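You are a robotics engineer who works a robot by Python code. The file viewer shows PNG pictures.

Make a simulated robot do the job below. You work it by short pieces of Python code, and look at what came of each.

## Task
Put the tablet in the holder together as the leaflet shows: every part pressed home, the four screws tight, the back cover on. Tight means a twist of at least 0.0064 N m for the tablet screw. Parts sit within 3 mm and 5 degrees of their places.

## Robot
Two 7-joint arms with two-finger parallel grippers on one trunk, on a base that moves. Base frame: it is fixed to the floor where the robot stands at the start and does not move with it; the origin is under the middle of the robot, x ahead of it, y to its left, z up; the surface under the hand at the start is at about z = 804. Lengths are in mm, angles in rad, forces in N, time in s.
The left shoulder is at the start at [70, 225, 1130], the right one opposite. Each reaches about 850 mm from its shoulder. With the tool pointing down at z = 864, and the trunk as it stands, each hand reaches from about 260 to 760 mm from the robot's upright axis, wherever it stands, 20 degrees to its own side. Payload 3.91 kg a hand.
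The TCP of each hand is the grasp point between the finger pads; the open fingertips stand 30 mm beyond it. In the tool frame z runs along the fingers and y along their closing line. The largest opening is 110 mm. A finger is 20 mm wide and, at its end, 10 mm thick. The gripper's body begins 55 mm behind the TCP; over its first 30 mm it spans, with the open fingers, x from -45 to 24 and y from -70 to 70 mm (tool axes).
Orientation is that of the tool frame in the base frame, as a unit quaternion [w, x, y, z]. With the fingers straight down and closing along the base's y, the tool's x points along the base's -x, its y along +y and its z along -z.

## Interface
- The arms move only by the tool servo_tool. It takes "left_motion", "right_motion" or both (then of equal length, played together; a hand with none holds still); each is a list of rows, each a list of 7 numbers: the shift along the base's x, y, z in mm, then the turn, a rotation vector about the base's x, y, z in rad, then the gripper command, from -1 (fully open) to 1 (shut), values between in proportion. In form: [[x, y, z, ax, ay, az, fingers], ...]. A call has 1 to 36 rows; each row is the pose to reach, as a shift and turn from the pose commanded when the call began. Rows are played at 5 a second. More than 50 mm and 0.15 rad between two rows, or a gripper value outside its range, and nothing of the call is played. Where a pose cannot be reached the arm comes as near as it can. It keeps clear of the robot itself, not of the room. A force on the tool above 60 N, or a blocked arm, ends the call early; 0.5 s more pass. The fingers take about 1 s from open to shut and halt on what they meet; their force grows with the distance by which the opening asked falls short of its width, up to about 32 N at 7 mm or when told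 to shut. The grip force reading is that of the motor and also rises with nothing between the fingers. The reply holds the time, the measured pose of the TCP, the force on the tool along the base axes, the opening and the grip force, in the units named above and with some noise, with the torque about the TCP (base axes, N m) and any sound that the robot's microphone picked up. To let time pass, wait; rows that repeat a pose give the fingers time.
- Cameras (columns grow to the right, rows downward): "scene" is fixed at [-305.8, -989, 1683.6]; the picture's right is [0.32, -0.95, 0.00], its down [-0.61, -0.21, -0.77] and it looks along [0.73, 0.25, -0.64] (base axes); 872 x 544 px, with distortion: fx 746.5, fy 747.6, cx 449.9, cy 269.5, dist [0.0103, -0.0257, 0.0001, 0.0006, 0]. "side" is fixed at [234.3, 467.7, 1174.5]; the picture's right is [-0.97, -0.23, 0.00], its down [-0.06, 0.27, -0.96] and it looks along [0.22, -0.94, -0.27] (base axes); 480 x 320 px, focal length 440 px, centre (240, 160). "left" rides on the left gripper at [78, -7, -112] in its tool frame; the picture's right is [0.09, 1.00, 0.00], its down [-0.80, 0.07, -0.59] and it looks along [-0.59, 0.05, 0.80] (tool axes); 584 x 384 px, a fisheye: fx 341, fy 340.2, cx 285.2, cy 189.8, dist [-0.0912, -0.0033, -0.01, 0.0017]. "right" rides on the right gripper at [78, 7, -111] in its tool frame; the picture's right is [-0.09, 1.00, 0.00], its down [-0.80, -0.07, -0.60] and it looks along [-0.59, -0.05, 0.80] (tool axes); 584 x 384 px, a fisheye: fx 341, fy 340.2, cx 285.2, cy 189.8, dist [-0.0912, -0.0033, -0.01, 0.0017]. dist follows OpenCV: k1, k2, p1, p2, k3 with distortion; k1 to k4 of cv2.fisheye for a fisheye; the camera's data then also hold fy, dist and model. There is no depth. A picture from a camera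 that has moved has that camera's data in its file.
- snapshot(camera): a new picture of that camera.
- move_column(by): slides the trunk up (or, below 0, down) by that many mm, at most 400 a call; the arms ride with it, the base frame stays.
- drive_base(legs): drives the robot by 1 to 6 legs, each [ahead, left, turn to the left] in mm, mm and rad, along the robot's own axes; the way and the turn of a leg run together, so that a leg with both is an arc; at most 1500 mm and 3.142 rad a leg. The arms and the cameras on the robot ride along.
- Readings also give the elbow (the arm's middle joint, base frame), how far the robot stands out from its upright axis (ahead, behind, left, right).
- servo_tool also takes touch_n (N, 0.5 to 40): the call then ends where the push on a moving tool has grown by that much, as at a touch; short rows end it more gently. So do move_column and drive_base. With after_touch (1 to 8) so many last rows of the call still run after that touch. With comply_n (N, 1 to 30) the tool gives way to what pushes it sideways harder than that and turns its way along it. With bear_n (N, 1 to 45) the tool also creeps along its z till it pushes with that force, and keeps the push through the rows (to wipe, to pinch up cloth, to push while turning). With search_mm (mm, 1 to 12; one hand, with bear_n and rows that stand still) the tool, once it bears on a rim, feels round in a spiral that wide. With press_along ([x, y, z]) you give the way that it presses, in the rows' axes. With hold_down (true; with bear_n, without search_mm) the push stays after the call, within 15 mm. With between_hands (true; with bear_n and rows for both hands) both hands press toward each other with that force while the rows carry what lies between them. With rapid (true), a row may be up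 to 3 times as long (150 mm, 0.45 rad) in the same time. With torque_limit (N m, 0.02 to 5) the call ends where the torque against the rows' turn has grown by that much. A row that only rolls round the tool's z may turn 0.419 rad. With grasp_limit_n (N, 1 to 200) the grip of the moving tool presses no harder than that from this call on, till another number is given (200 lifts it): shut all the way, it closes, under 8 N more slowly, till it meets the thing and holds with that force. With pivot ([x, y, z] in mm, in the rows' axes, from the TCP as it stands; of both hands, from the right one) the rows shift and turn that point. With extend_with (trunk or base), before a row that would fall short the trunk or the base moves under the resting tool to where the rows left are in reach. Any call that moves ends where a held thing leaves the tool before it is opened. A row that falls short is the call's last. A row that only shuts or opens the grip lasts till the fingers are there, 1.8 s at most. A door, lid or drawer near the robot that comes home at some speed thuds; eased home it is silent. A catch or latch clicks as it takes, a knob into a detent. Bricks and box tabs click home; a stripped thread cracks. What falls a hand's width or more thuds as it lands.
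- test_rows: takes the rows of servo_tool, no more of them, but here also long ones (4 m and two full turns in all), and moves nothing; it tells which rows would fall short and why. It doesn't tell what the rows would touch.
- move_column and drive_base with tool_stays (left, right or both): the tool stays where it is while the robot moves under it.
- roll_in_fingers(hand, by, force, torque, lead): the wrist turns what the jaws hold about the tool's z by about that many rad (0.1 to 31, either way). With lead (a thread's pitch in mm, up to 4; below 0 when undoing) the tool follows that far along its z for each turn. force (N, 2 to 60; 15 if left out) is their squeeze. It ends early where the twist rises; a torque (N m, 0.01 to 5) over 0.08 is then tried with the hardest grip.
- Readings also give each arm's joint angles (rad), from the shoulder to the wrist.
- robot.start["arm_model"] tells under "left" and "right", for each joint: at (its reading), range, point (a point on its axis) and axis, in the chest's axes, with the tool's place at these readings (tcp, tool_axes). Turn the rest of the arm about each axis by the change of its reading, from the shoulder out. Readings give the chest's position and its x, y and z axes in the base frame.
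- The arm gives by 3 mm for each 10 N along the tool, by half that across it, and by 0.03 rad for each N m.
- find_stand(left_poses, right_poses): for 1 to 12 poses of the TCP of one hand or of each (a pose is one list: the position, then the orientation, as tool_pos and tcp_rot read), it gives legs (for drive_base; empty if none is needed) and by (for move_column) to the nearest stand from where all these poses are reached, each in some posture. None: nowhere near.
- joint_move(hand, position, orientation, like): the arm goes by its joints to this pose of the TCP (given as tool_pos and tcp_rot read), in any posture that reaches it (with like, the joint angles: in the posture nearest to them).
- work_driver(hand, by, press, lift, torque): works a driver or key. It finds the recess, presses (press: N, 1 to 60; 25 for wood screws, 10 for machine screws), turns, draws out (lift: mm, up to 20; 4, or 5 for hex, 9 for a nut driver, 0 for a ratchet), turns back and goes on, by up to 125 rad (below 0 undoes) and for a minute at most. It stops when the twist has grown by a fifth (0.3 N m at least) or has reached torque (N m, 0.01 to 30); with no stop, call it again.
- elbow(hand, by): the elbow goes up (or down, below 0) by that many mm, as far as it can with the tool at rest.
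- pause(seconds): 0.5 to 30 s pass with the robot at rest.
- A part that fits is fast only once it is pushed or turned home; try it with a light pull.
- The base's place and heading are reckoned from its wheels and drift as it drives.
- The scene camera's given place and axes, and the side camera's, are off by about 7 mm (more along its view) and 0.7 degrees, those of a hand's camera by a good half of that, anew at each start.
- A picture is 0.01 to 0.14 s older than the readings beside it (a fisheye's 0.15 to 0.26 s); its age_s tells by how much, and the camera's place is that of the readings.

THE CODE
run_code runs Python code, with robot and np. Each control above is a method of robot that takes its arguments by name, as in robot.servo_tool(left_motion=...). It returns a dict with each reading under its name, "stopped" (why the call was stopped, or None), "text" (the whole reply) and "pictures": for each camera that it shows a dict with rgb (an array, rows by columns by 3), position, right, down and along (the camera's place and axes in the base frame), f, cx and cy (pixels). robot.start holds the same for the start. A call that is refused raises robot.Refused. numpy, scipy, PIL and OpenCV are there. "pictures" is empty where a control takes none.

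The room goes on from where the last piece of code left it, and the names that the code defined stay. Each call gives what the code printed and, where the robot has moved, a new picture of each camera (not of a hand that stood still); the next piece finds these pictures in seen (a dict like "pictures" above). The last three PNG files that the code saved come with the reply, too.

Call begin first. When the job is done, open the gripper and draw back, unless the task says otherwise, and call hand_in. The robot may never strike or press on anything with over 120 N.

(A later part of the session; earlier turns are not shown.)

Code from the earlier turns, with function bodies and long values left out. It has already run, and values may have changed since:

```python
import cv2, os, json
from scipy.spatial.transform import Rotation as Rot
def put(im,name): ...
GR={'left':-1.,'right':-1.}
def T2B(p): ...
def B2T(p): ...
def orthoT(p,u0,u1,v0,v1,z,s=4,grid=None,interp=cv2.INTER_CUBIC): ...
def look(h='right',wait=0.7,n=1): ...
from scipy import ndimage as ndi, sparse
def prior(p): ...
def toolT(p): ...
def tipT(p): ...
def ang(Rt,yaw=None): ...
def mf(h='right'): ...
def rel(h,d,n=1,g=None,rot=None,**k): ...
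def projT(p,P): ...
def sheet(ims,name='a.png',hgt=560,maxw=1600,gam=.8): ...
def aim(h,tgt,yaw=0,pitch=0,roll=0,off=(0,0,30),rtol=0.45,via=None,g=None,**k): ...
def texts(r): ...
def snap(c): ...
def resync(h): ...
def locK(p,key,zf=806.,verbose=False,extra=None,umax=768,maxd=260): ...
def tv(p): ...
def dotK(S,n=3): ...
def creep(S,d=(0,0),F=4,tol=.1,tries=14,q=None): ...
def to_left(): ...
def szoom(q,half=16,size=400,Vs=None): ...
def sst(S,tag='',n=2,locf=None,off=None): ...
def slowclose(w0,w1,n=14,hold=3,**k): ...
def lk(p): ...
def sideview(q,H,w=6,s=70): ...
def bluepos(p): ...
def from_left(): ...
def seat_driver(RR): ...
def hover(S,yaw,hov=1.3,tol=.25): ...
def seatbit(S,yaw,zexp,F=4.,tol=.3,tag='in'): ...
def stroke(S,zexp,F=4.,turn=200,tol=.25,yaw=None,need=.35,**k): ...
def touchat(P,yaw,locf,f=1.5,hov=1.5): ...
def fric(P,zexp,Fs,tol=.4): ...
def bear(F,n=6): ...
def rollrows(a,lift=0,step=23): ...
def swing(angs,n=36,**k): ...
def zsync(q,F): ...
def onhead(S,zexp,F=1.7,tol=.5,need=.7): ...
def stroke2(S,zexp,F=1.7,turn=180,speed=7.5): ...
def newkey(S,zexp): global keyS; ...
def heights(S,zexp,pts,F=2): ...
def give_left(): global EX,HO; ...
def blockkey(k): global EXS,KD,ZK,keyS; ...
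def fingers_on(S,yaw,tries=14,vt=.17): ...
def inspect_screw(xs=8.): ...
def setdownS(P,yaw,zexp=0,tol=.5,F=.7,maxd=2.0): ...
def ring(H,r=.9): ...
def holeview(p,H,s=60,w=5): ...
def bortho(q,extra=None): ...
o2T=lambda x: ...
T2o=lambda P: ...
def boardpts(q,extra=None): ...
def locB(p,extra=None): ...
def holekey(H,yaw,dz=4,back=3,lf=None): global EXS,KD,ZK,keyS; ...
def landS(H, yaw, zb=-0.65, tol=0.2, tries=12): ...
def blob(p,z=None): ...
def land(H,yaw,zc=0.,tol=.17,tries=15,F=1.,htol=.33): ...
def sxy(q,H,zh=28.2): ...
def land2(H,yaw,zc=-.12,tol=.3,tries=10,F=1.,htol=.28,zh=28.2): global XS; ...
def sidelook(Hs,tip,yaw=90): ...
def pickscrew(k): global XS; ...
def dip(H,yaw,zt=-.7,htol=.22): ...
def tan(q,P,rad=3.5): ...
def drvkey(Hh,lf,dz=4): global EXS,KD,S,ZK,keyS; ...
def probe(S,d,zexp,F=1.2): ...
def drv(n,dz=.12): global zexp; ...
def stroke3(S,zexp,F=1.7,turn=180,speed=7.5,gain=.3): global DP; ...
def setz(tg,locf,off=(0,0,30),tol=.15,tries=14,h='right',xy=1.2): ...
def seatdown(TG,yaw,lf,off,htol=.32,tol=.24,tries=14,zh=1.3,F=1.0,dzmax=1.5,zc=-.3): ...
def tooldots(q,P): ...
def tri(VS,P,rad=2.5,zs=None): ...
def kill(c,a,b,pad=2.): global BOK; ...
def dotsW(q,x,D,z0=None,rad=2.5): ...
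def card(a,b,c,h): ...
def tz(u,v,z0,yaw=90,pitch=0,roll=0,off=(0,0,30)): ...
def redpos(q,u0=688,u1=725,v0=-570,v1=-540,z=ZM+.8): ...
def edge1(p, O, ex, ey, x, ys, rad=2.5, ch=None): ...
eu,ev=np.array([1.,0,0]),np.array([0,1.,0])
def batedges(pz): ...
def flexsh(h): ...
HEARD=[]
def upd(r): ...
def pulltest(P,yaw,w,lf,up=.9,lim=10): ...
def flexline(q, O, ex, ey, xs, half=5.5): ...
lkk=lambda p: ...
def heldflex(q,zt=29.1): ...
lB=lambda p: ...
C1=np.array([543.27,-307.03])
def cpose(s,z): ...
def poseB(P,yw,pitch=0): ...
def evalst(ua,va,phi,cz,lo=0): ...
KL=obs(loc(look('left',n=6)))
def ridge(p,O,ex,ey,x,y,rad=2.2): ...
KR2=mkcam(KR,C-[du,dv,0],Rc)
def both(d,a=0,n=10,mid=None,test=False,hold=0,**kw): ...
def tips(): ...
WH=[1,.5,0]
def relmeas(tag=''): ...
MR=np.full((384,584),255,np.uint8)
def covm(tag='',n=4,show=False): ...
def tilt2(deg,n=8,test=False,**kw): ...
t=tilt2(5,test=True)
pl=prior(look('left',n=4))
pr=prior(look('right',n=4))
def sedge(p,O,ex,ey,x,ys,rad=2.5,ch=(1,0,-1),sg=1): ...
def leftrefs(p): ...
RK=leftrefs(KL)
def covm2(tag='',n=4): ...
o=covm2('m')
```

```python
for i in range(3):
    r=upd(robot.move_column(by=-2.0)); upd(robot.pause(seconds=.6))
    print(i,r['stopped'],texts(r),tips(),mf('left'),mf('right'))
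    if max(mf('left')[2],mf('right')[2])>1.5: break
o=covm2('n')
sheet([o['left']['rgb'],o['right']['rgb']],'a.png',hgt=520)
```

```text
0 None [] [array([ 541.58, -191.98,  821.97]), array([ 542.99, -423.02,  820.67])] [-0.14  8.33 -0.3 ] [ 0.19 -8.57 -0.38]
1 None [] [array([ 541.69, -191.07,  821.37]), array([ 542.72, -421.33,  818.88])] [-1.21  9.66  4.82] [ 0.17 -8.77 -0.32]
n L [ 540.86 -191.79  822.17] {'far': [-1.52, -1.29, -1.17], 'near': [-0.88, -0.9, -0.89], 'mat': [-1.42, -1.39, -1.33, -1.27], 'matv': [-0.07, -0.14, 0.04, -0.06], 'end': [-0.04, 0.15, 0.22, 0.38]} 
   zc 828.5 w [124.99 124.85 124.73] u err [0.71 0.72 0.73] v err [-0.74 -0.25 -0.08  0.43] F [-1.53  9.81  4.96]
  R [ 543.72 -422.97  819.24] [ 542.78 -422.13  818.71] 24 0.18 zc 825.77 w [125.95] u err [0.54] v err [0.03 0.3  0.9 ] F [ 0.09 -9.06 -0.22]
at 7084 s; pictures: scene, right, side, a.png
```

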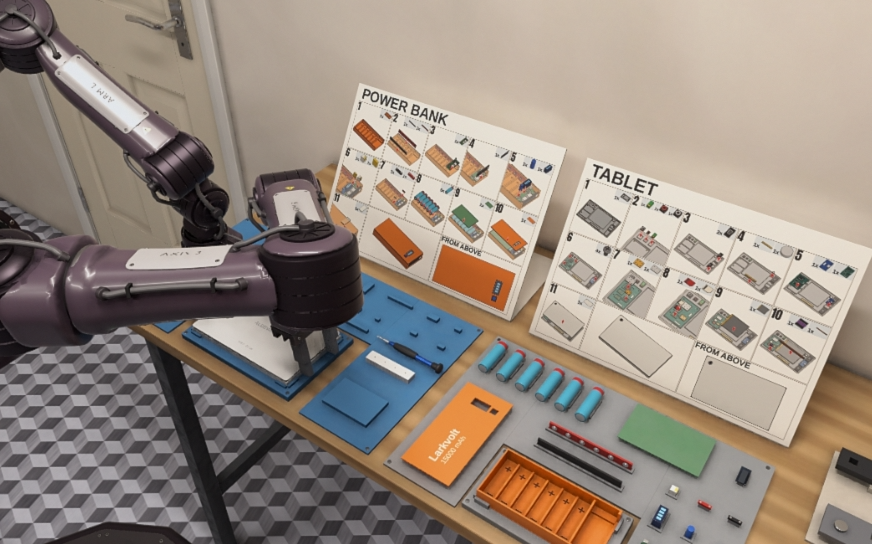

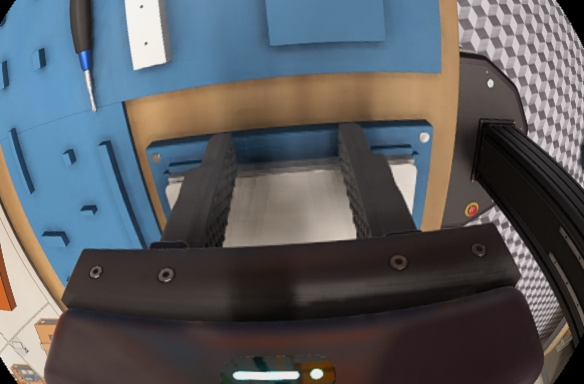

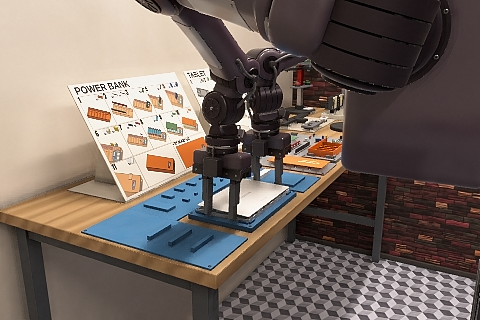

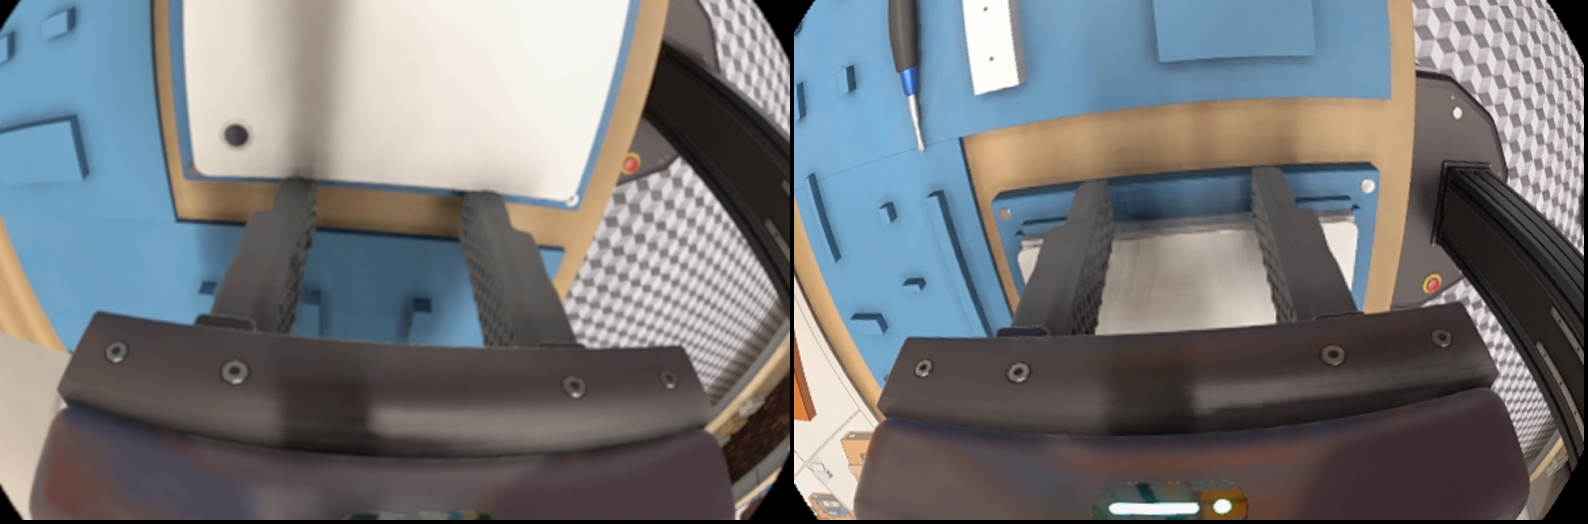

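```python
def wr(n=8):
    o={h:[] for h in ('left','right')}
    for i in range(n):
        r=upd(robot.pause(seconds=.5))
        for h in o: o[h].append(np.r_[B2T(r[h+'_contact_force']),B2T(r[h+'_moment'])])
    return {h:np.mean(v,0) for h,v in o.items()}
np.set_printoptions(precision=3)
w1=wr(); print(w1)
upd(robot.move_column(by=3)); w0=wr(); print(w0)
np.set_printoptions(precision=2)
o=covm2('o')
```

```text
{'left': array([-0.645,  9.286,  5.125,  0.2  , -0.054, -0.059]), 'right': array([ 0.077, -8.491, -0.15 , -0.187, -0.045,  0.039])}
{'left': array([ 0.178,  8.454, -0.2  ,  0.195, -0.01 , -0.049]), 'right': array([-0.058, -8.617, -0.362, -0.189, -0.001,  0.073])}
o L [ 540.77 -192.96  823.01] {'far': [-1.63, -1.39, -1.3], 'near': [-0.6, -0.66, -0.7], 'mat': [-1.45, -1.46, -1.45, -1.44], 'matv': [-0.85, -0.83, -0.88, -1.06], 'end': [-1.12, -0.99, -1.01, -0.82]} 
   zc 829.34 w [125.12 125.09 125.08] u err [0.47 0.45 0.45] v err [-0.89 -0.47 -0.33  0.08] F [-0.    8.12 -0.22]
  R [ 543.87 -423.1   822.  ] [ 543.73 -423.    822.95] 24 0.24 zc 828.55 w [125.93] u err [0.62] v err [-0.2  -0.1   0.11] F [ 0.08 -8.44 -0.2 ]
at 7094 s; pictures: scene, side
```

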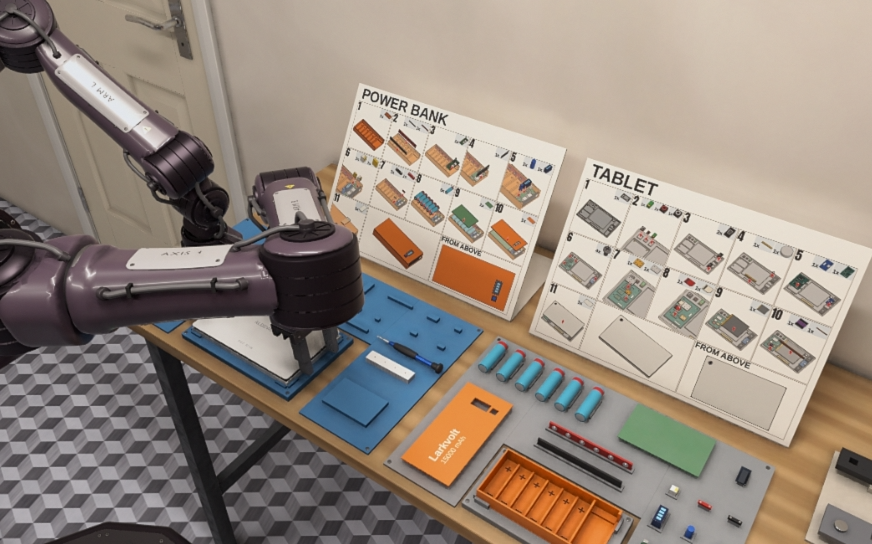

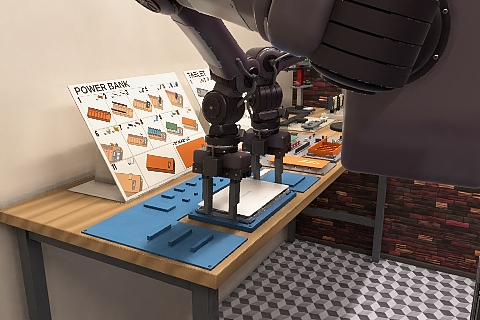

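```python
r=both((-0.5,0.8,0.5),0,n=5,between_hands=True,bear_n=8)
o=covm2('p')
```

```text
p L [ 541.25 -191.42  822.74] {'far': [-0.91, -0.86, -0.72], 'near': [0.67, 0.66, 0.62], 'mat': [-0.86, -0.9, -0.92, -0.92], 'matv': [-0.47, -0.45, -0.59, -0.64], 'end': [-0.32, -0.27, -0.29, -0.12]} 
   zc 829.07 w [125.06 125.04 125.  ] u err [-0.07 -0.1  -0.14] v err [0.17 0.48 0.54 0.85] F [ 0.04  7.94 -0.14]
  R [ 543.15 -422.61  822.34] [ 543.17 -421.73  823.16] 24 0.25 zc 828.9 w [125.87] u err [-0.09] v err [0.14 0.27 0.27] F [ 0.15 -7.95 -0.36]
at 7097 s; pictures: scene, side
```

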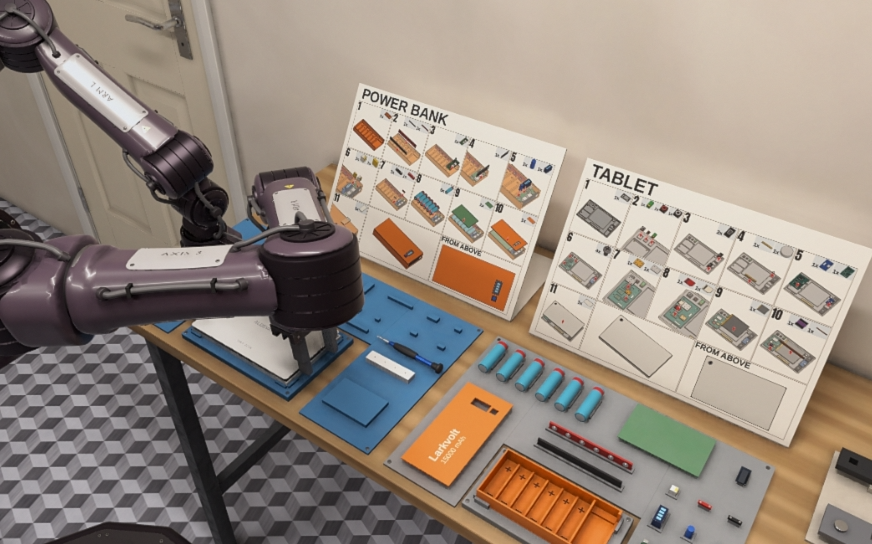

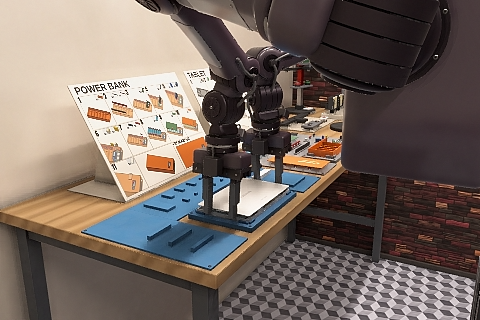

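```python
for i in range(4):
    r=upd(robot.move_column(by=-1.5)); upd(robot.pause(seconds=.6))
    print(i,r['stopped'],texts(r),tips(),mf('left'),mf('right'))
    if max(mf('left')[2],mf('right')[2])>1.5: break
o=covm2('q')
np.set_printoptions(precision=3); print(wr(5)); np.set_printoptions(precision=2)
sheet([o['left']['rgb'],o['right']['rgb']],'a.png',hgt=520)
```

```text
0 None [] [array([ 540.44, -191.63,  823.87]), array([ 542.49, -422.06,  821.27])] [ 0.1   7.54 -0.5 ] [-0.22 -7.31 -0.27]
1 None [] [array([ 541.89, -191.59,  820.17]), array([ 541.62, -422.7 ,  820.37])] [ 0.13  8.19 -0.38] [ 0.13 -7.8  -0.09]
2 None [] [array([ 539.04, -190.98,  818.67]), array([ 542.05, -421.56,  819.27])] [ 0.11  7.5  -0.43] [ 0.03 -8.05  0.26]
3 None [] [array([ 542.  , -190.55,  818.07]), array([ 541.75, -421.22,  817.97])] [-0.06  8.56  1.11] [ 0.12 -8.42  1.12]
q L [ 540.58 -191.43  817.37] {'far': [-1.44, -1.25, -1.11], 'near': [0.38, 0.27, 0.2], 'mat': [-1.51, -1.49, -1.45, -1.38], 'matv': [-0.89, -0.76, -0.93, -1.1], 'end': [-0.97, -0.95, -0.96, -0.95]} 
   zc 823.73 w [125.13 125.15 125.18] u err [-0.33 -0.35 -0.35] v err [0.62 1.06 1.17 1.58] F [0.12 8.34 1.  ]
  R [ 543.08 -422.33  817.22] [ 543.95 -421.62  817.03] 24 0.21 zc 823.76 w [125.7] u err [-0.21] v err [0.67 1.03 1.54] F [-0.55 -8.76  1.1 ]
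{'left': array([ 0.51 ,  8.213,  0.52 ,  0.201,  0.031, -0.07 ]), 'right': array([-0.005, -8.722,  0.88 , -0.181,  0.027,  0.082])}
at 7105 s; pictures: scene, right, left, side, a.png
```

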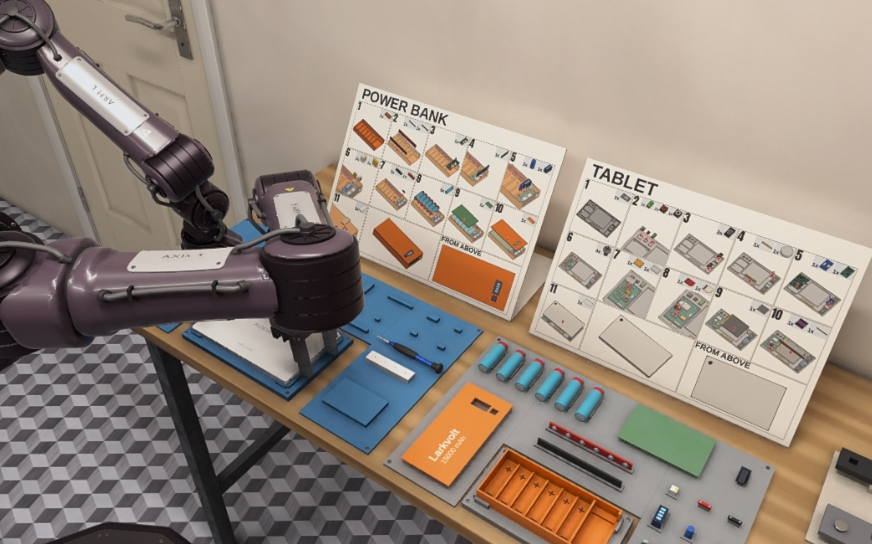

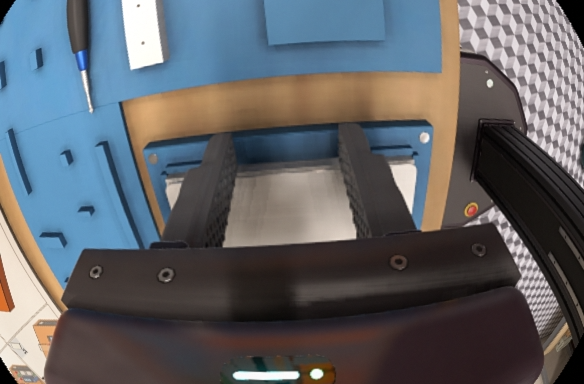

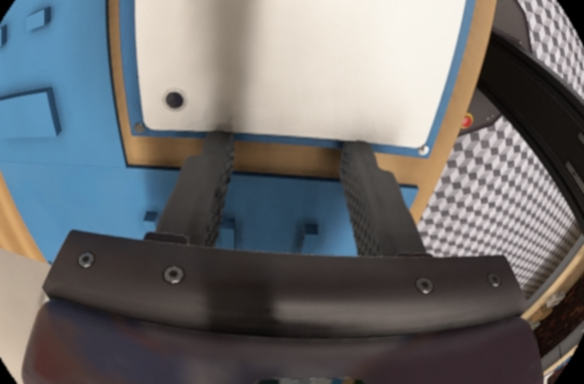

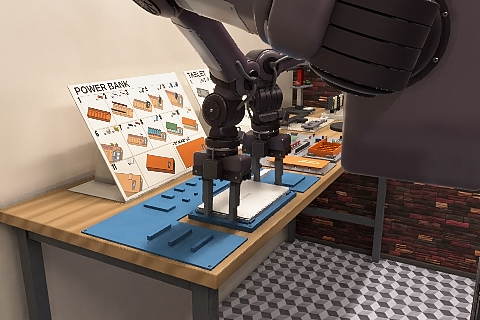

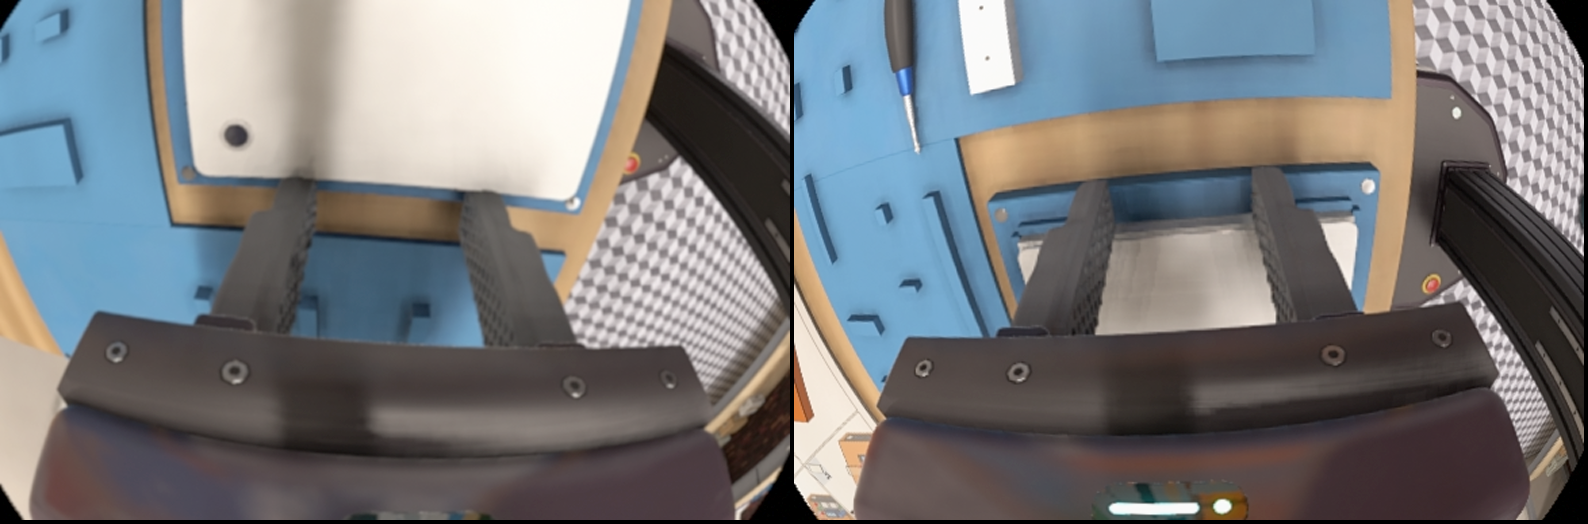

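```python
r=both((0.2,-0.7,0.6),0,n=5,between_hands=True,bear_n=8)
o=covm2('r')
```

```text
r L [ 540.73 -191.62  817.61] {'far': [-1.34, -1.12, -1.01], 'near': [0.4, 0.29, 0.24], 'mat': [-1.46, -1.41, -1.36, -1.29], 'matv': [-0.91, -0.8, -0.95, -1.09], 'end': [-1.03, -0.97, -0.99, -0.98]} 
   zc 823.97 w [125.11 125.1  125.13] u err [-0.24 -0.28 -0.31] v err [0.5  0.89 0.98 1.37] F [-0.22  8.11 -0.83]
  R [ 542.67 -422.57  817.14] [ 542.01 -421.69  817.71] 24 0.2 zc 823.7 w [125.79] u err [-0.55] v err [0.53 0.75 1.34] F [ 0.48 -7.75  0.12]
at 7108 s; pictures: scene, side
```

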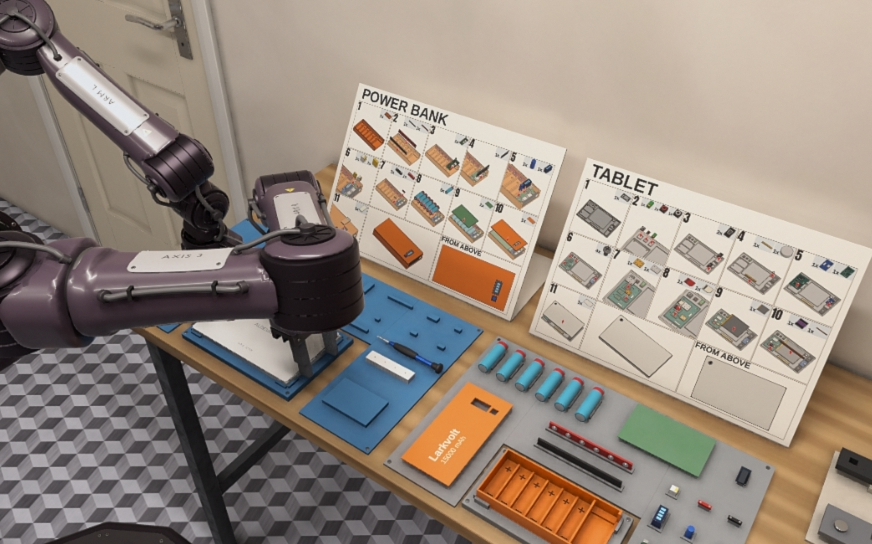

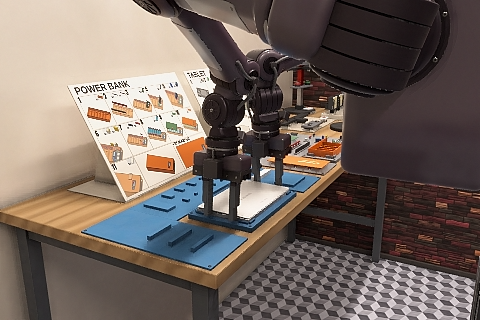

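```python
r=both((0.4,-0.6,0.2),0,n=5,between_hands=True,bear_n=8)
o=covm2('s')
for i in range(3):
    r=upd(robot.move_column(by=-1.0)); upd(robot.pause(seconds=.6))
    print(i,r['stopped'],texts(r),tips(),mf('left'),mf('right'))
    if min(mf('left')[2],mf('right')[2])>2.5: break
o=covm2('t')
np.set_printoptions(precision=3); print(wr(5)); np.set_printoptions(precision=2)
sheet([o['left']['rgb'],o['right']['rgb']],'a.png',hgt=520)
```

```text
s L [ 540.2  -192.66  817.92] {'far': [-2.09, -1.97, -1.82], 'near': [-0.66, -0.75, -0.76], 'mat': [-2.29, -2.27, -2.24, -2.19], 'matv': [-0.99, -1.04, -1.02, -1.31], 'end': [-1.29, -1.25, -1.2, -1.24]} 
   zc 824.24 w [125.08 125.02 124.99] u err [0.12 0.1  0.08] v err [-0.31  0.09  0.18  0.56] F [-0.65  9.14 -1.02]
  R [ 543.27 -423.17  817.07] [ 542.59 -422.85  816.41] 24 0.19 zc 823.63 w [125.89] u err [-0.03] v err [-0.13  0.18  0.68] F [-0.2  -7.34 -0.21]
0 None [] [array([ 540.81, -192.01,  818.27]), array([ 542.89, -422.79,  816.37])] [-0.06  8.94  0.94] [-0.09 -8.1  -0.2 ]
1 None [] [array([ 542.36, -192.57,  818.87]), array([ 542.55, -422.83,  815.76])] [-0.55  8.82  1.76] [ 0.66 -8.29  1.07]
2 None [] [array([ 541.77, -191.9 ,  815.87]), array([ 543.1 , -422.42,  816.47])] [-0.19  8.91  2.22] [-0.43 -8.67  1.85]
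t L [ 541.45 -191.87  816.12] {'far': [-1.35, -1.08, -0.99], 'near': [0.43, 0.31, 0.26], 'mat': [-1.28, -1.3, -1.28, -1.26], 'matv': [-0.55, -0.54, -0.6, -0.74], 'end': [-0.62, -0.63, -0.69, -0.61]} 
   zc 822.47 w [125.09 125.12 125.16] u err [0.38 0.31 0.25] v err [-0.03  0.23  0.29  0.56] F [-0.15  8.8   2.13]
  R [ 543.35 -423.13  815.8 ] [ 543.71 -422.85  816.77] 24 0.15 zc 822.34 w [125.82] u err [0.06] v err [ 0.01 -1.44 -1.38] F [-0.05 -9.1   2.69]
{'left': array([-0.219,  8.87 ,  2.2  ,  0.191,  0.052, -0.126]), 'right': array([-0.172, -9.034,  1.8  , -0.199,  0.06 ,  0.09 ])}
at 7118 s; pictures: scene, side, a.png
```

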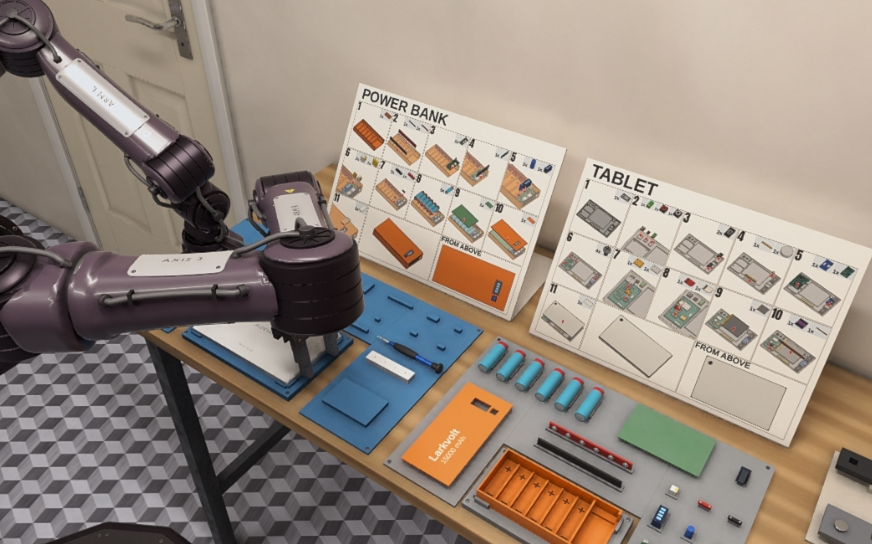

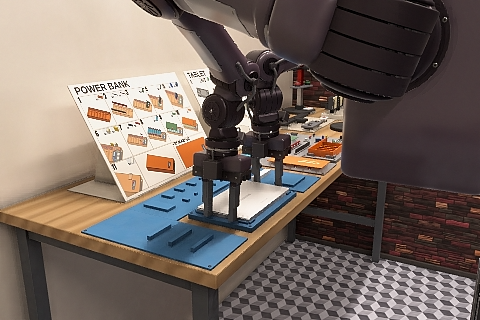

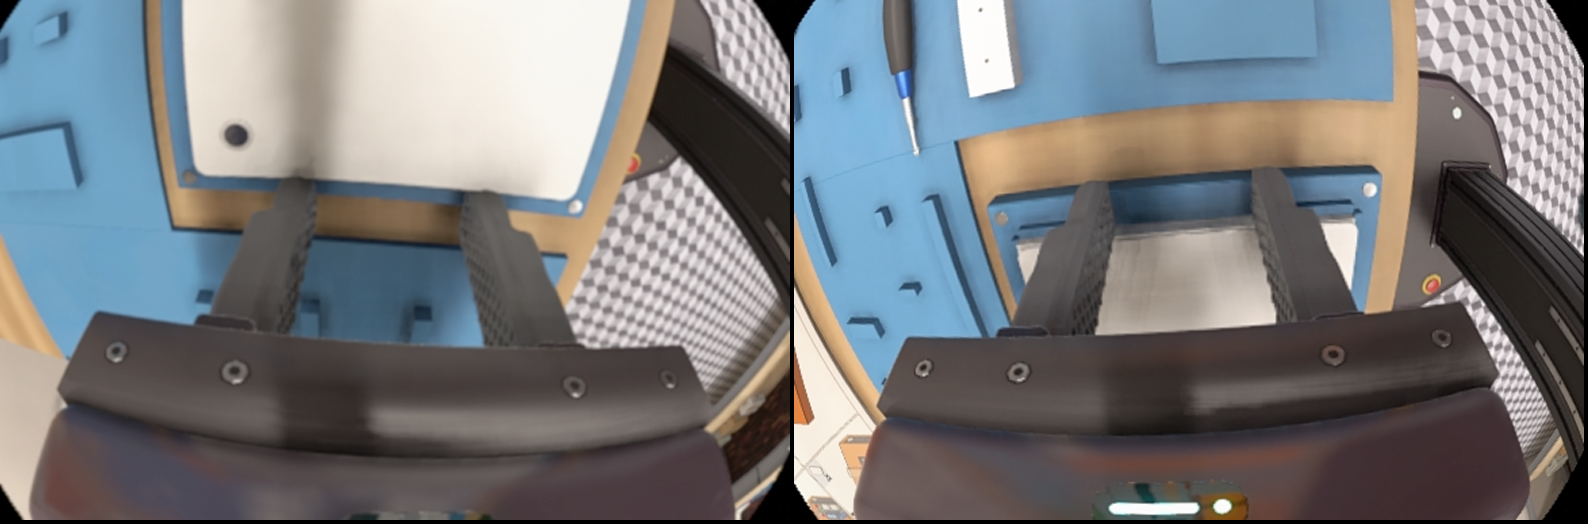

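```python
rows={h:[[float(x) for x in np.r_[T2B(np.array([0,sg*d,z])),0,0,0,GR[h]]] for d,z in ((.5,0),(1,0),(1.5,0),(2,0),(3,.3),(4,.6),(6,1),(7,2),(7,2))] for h,sg in (('left',1),('right',-1))}
r=upd(robot.servo_tool(left_motion=rows['left'],right_motion=rows['right'])); print(r['stopped'],texts(r),tips(),mf('left'),mf('right'))
upd(robot.pause(seconds=.6)); print(mf('left'),mf('right'))
pl=prior(look('left',n=3)); pr=prior(look('right',n=3))
sheet([pl['rgb'],pr['rgb']],'a.png',hgt=520)
```

```text
None [] [array([ 539.69, -188.32,  820.14]), array([ 543.53, -423.77,  816.84])] [-0.77 -0.61 -0.1 ] [ 0.58 -0.26 -0.3 ]
[ 0.04 -0.43 -0.3 ] [ 0.32 -0.29 -0.06]
at 7123 s; pictures: scene, left, side, a.png
```

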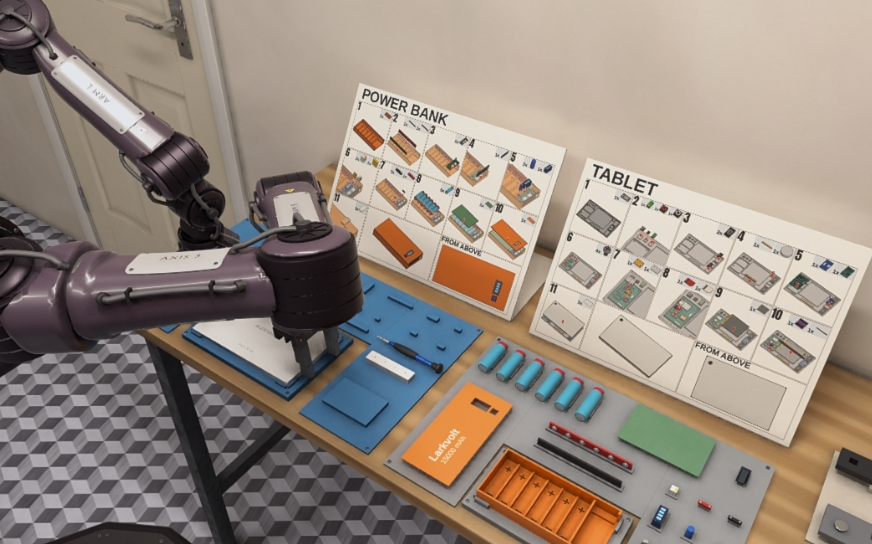

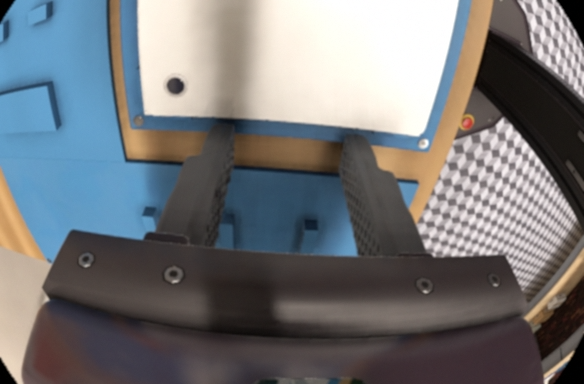

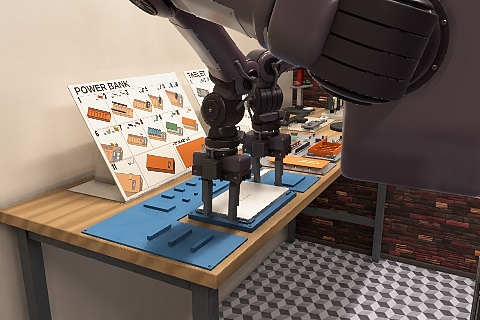

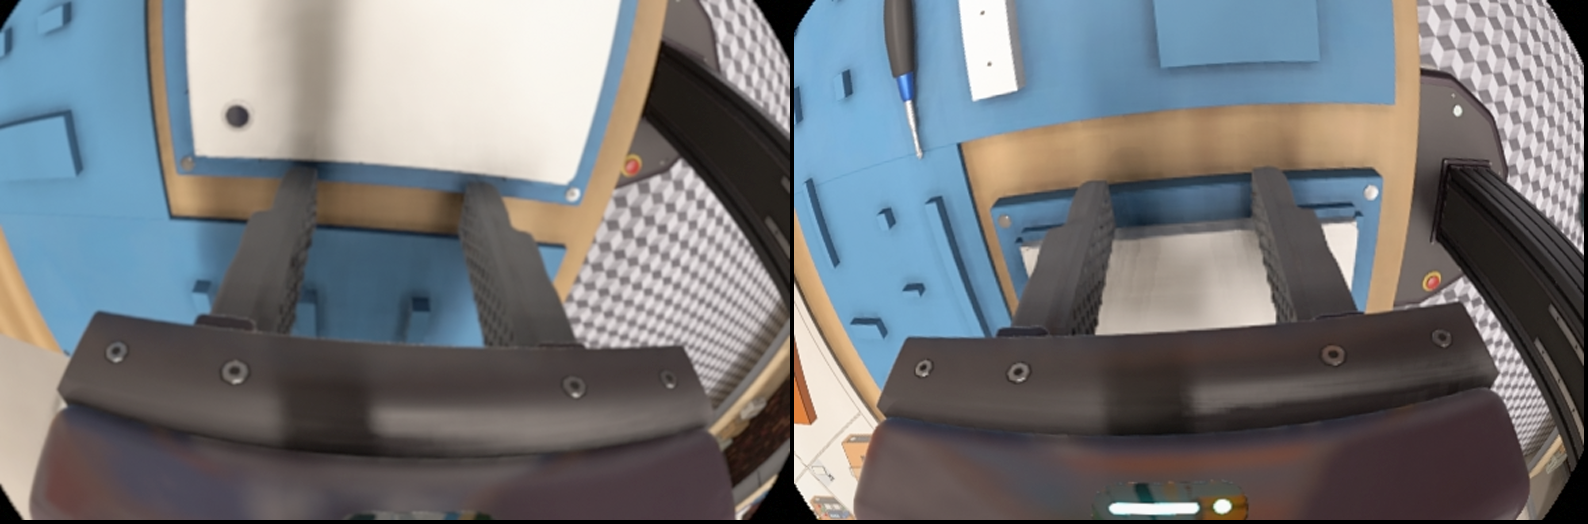

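```python
rows={h:[[float(x) for x in np.r_[T2B(np.array([0,sg*d,z])),np.radians(-a*sg)*T2B(np.array([1.,0,0])),GR[h]]] for d,z,a in ((2,0,0),(4,1,0),(4,8,0),(4,16,0),(5,28,2),(6,40,5),(6,40,5))] for h,sg in (('left',1),('right',-1))}
r=upd(robot.servo_tool(left_motion=rows['left'],right_motion=rows['right'])); print(r['stopped'],texts(r),tips(),mf('left'),mf('right'))
resync('left'); resync('right')
pl=prior(look('left',n=3)); pr=prior(look('right',n=3))
A=orthoT(pl,460,625,-290,-180,822.,4,grid=10); B=orthoT(pr,460,625,-440,-340,822.,4,grid=10)
put(np.hstack([A,B]),'a.png')
```

```text
None [] [array([ 541.23, -183.63,  859.23]), array([ 544.88, -429.39,  856.93])] [ 0.73 -0.02 -0.3 ] [-0.08  0.29  0.8 ]
at 7127 s; pictures: scene, right, left, side, a.png
```

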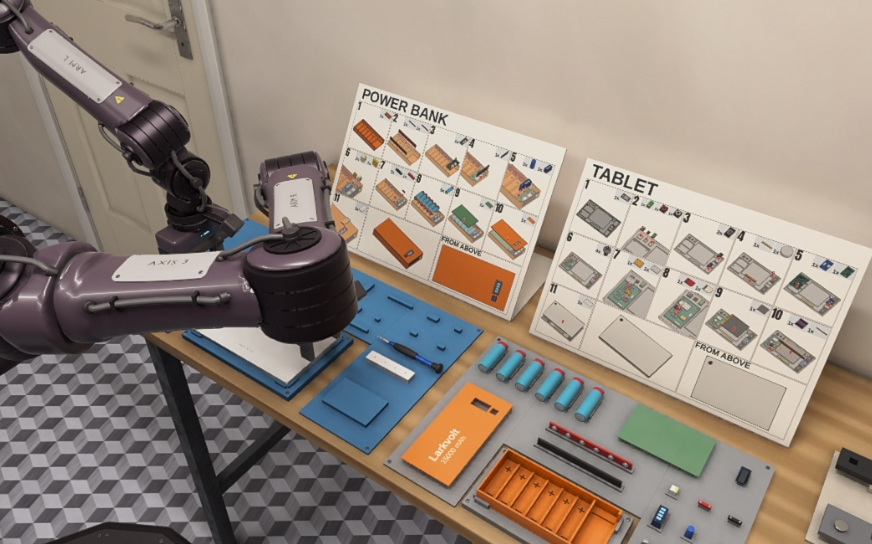

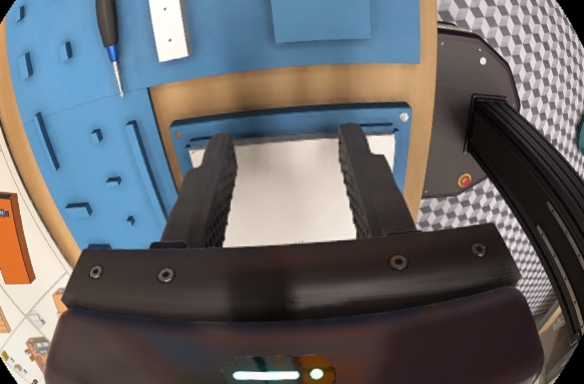

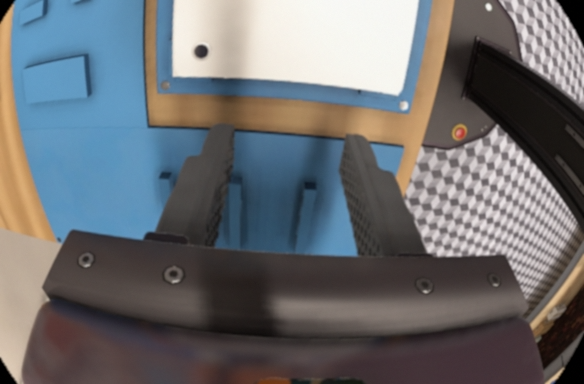

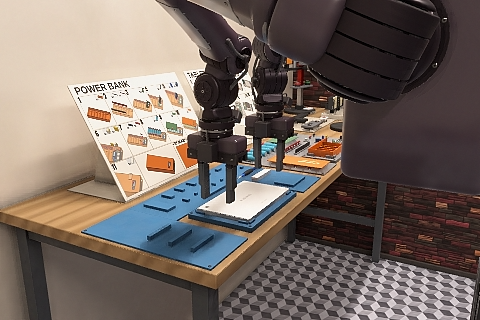

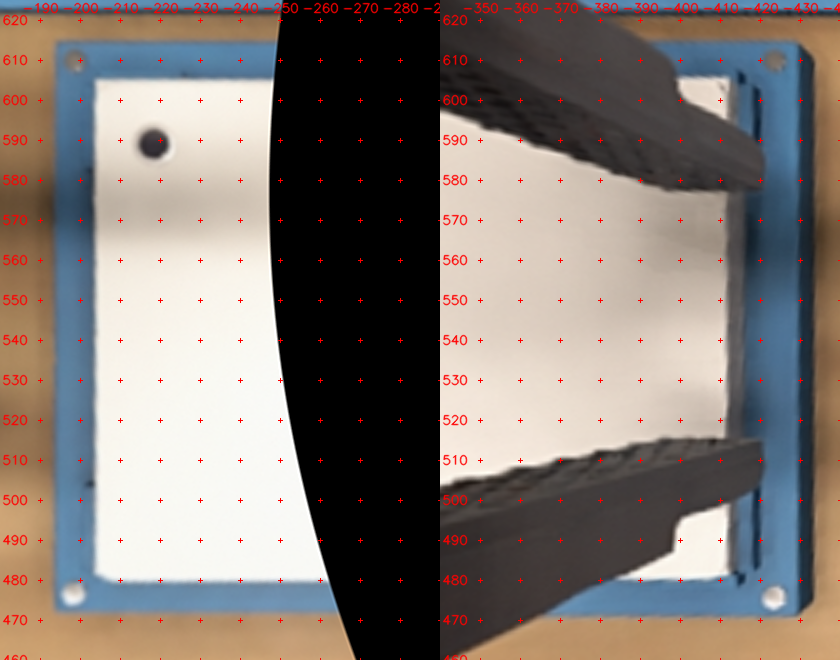

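```python
rel('left',(0,70,50),n=4)
print(tips())
aim('left',(500,-40,930),-270+45); 
aim('left',(480,0,940),-180)
aim('right',(C1[0],-400,860),90,g=1.)
aim('right',(C1[0],C1[1],850),90)
p=look('right',n=3); q=prior(p); print(tipT(q),tips())
A=orthoT(q,460,625,-440,-300,822.,5,grid=10); put(A,'a.png')
```

```text
[array([ 538.72, -115.16,  908.93]), array([ 544.49, -429.05,  856.93])]
[ 541.05 -305.5   849.03] [array([479.46,  -0.32, 939.63]), array([ 540.64, -305.77,  849.63])]
at 7136 s; pictures: scene, right, left, side, a.png
```

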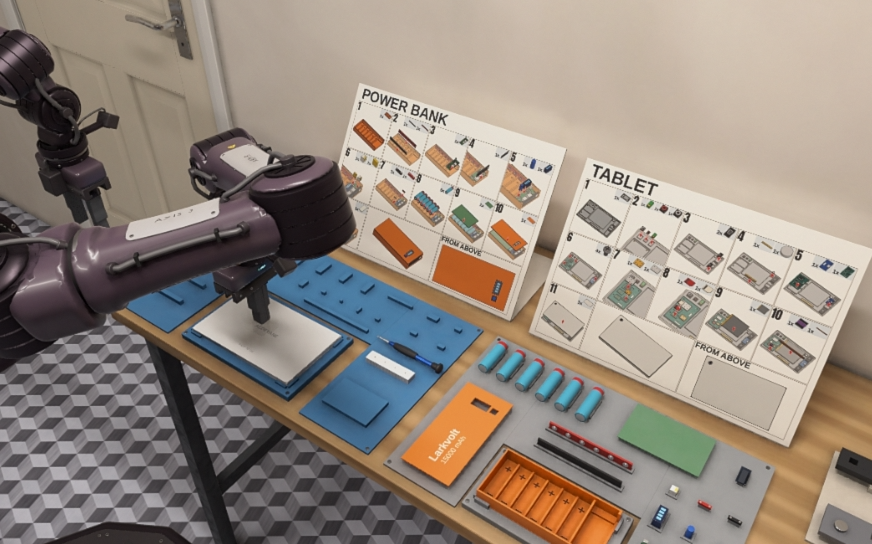

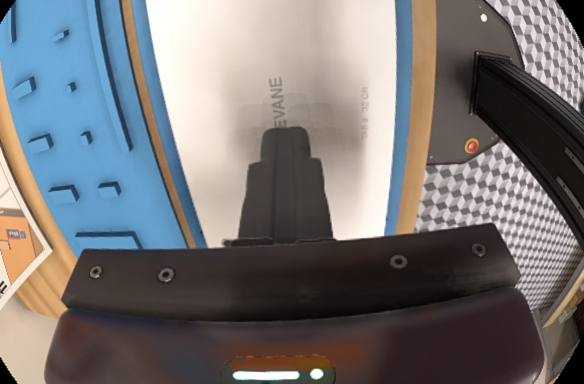

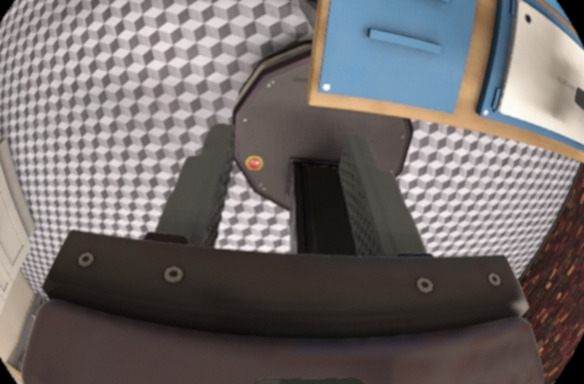

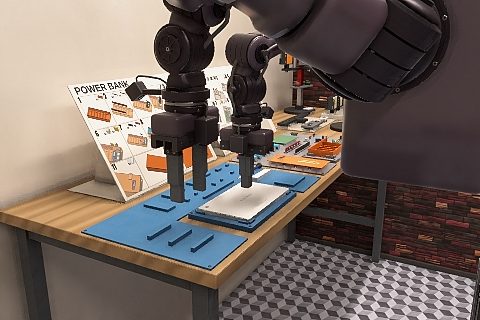

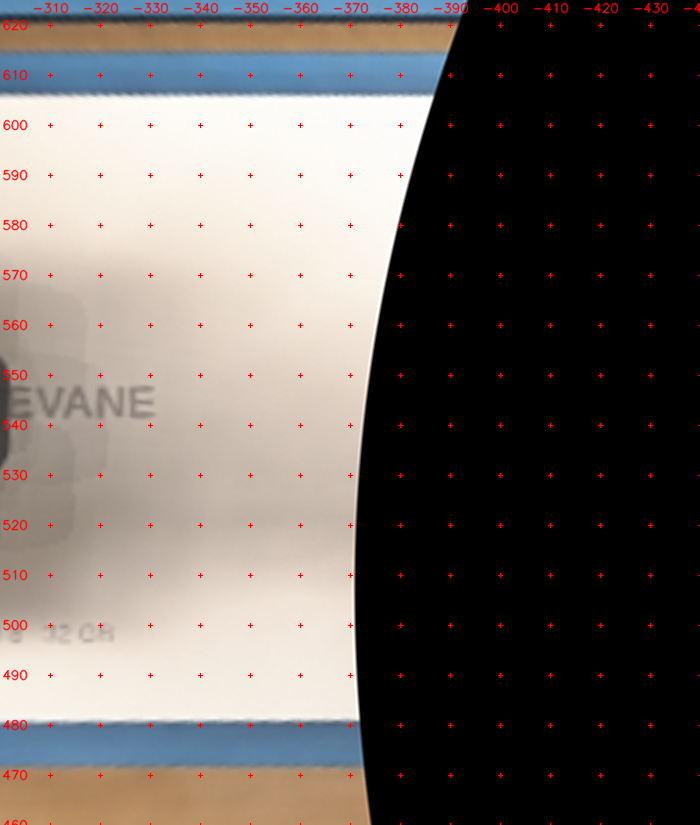

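```python
def presscov(u,v,fmax=16,yaw=90,h='right',stop_on_snap=False,verbose=True):
    n0=len(HEARD)
    aim(h,(u,v,832),yaw,g=1.); upd(robot.pause(seconds=.5))
    dz=tips()[h=='right'][2]-826.5
    rel(h,(0,0,-dz)); rel(h,(0,0,-8),n=20,touch_n=1.5); tot=0; log=[]
    for i in range(30):
        q=prior(look(h,n=1)); f=mf(h)[2]; log.append((round(tipT(q)[2],1),round(f,1),len(HEARD)-n0))
        rem=(fmax-f)/3.
        if rem<.3 or (stop_on_snap and len(HEARD)>n0 and f>8): break
        d=min(1.,max(rem,.7)); rel(h,(0,0,-d),n=2); tot+=d
    print((u,v),log if verbose else log[-1]); rel(h,(0,0,tot+9),n=4); return log
log=presscov(C1[0],C1[1],16)
```

```text
**  heard: snap
  >> heard: snap
(np.float64(543.27), np.float64(-307.03)) [(np.float64(822.2), np.float64(2.4), 1), (np.float64(822.2), np.float64(4.6), 1), (np.float64(822.2), np.float64(4.8), 1), (np.float64(822.1), np.float64(6.7), 1), (np.float64(822.1), np.float64(9.3), 1), (np.float64(822.1), np.float64(9.2), 1), (np.float64(822.1), np.float64(11.7), 1), (np.float64(822.0), np.float64(17.1), 1)]
at 7152 s; pictures: scene, right, side
```

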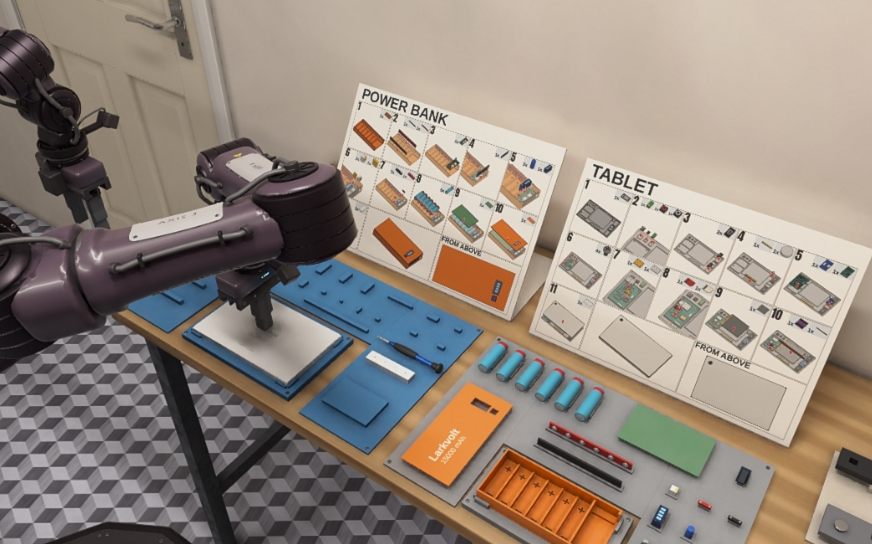

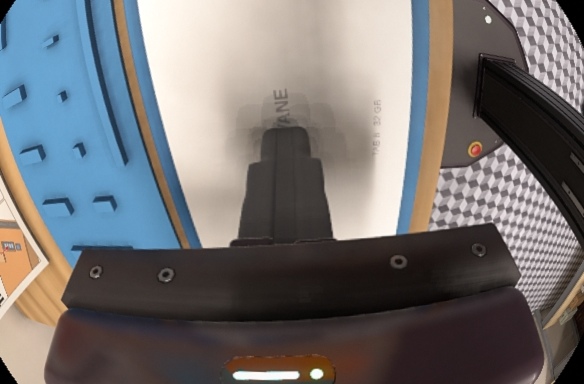

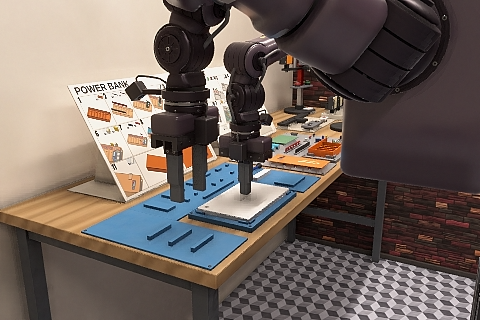

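```python
for du,dv in ((-46,88),(46,70),(46,-88),(-46,-88)):
    log=presscov(C1[0]+du,C1[1]+dv,9,verbose=False); print('   first',[float(x) for x in log[0]])
```

```text
(np.float64(497.27), np.float64(-219.02999999999997)) (np.float64(821.9), np.float64(9.2), 0)
   first [823.4, -0.2, 0.0]
(np.float64(589.27), np.float64(-237.02999999999997)) (np.float64(823.1), np.float64(9.4), 0)
   first [822.4, 0.2, 0.0]
(np.float64(589.27), np.float64(-395.03)) (np.float64(822.8), np.float64(8.3), 0)
   first [822.5, 0.9, 0.0]
(np.float64(497.27), np.float64(-395.03)) (np.float64(822.2), np.float64(9.8), 0)
   first [822.6, 1.0, 0.0]
at 7206 s; pictures: scene, right, side
```

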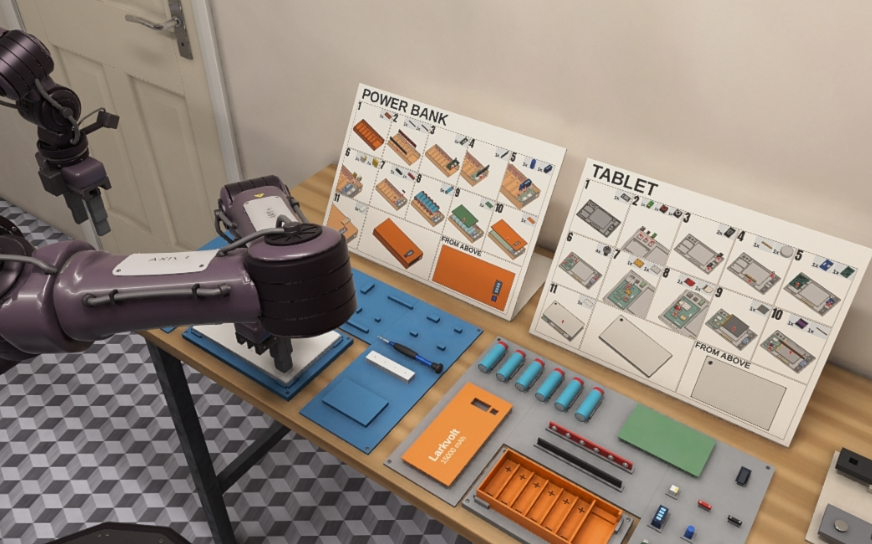

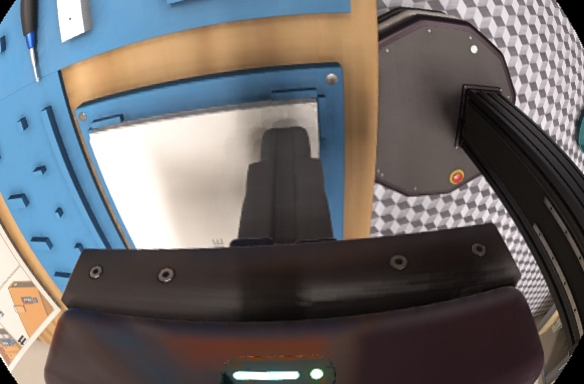

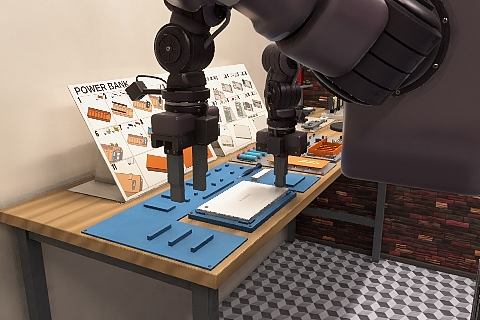

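```python
aim('right',(500,-380,900),90,g=-1.)
aim('right',(500,-320,960),180)
p=look('right',n=3); q=prior(p)
A=orthoT(q,450,780,-620,-20,815.,2,grid=None)
s=snap('scene')
sheet([A,s['rgb'][150:450,520:872]],'a.png',hgt=620,maxw=2000)
```

```text
at 7211 s; pictures: scene, right, side, a.png
```

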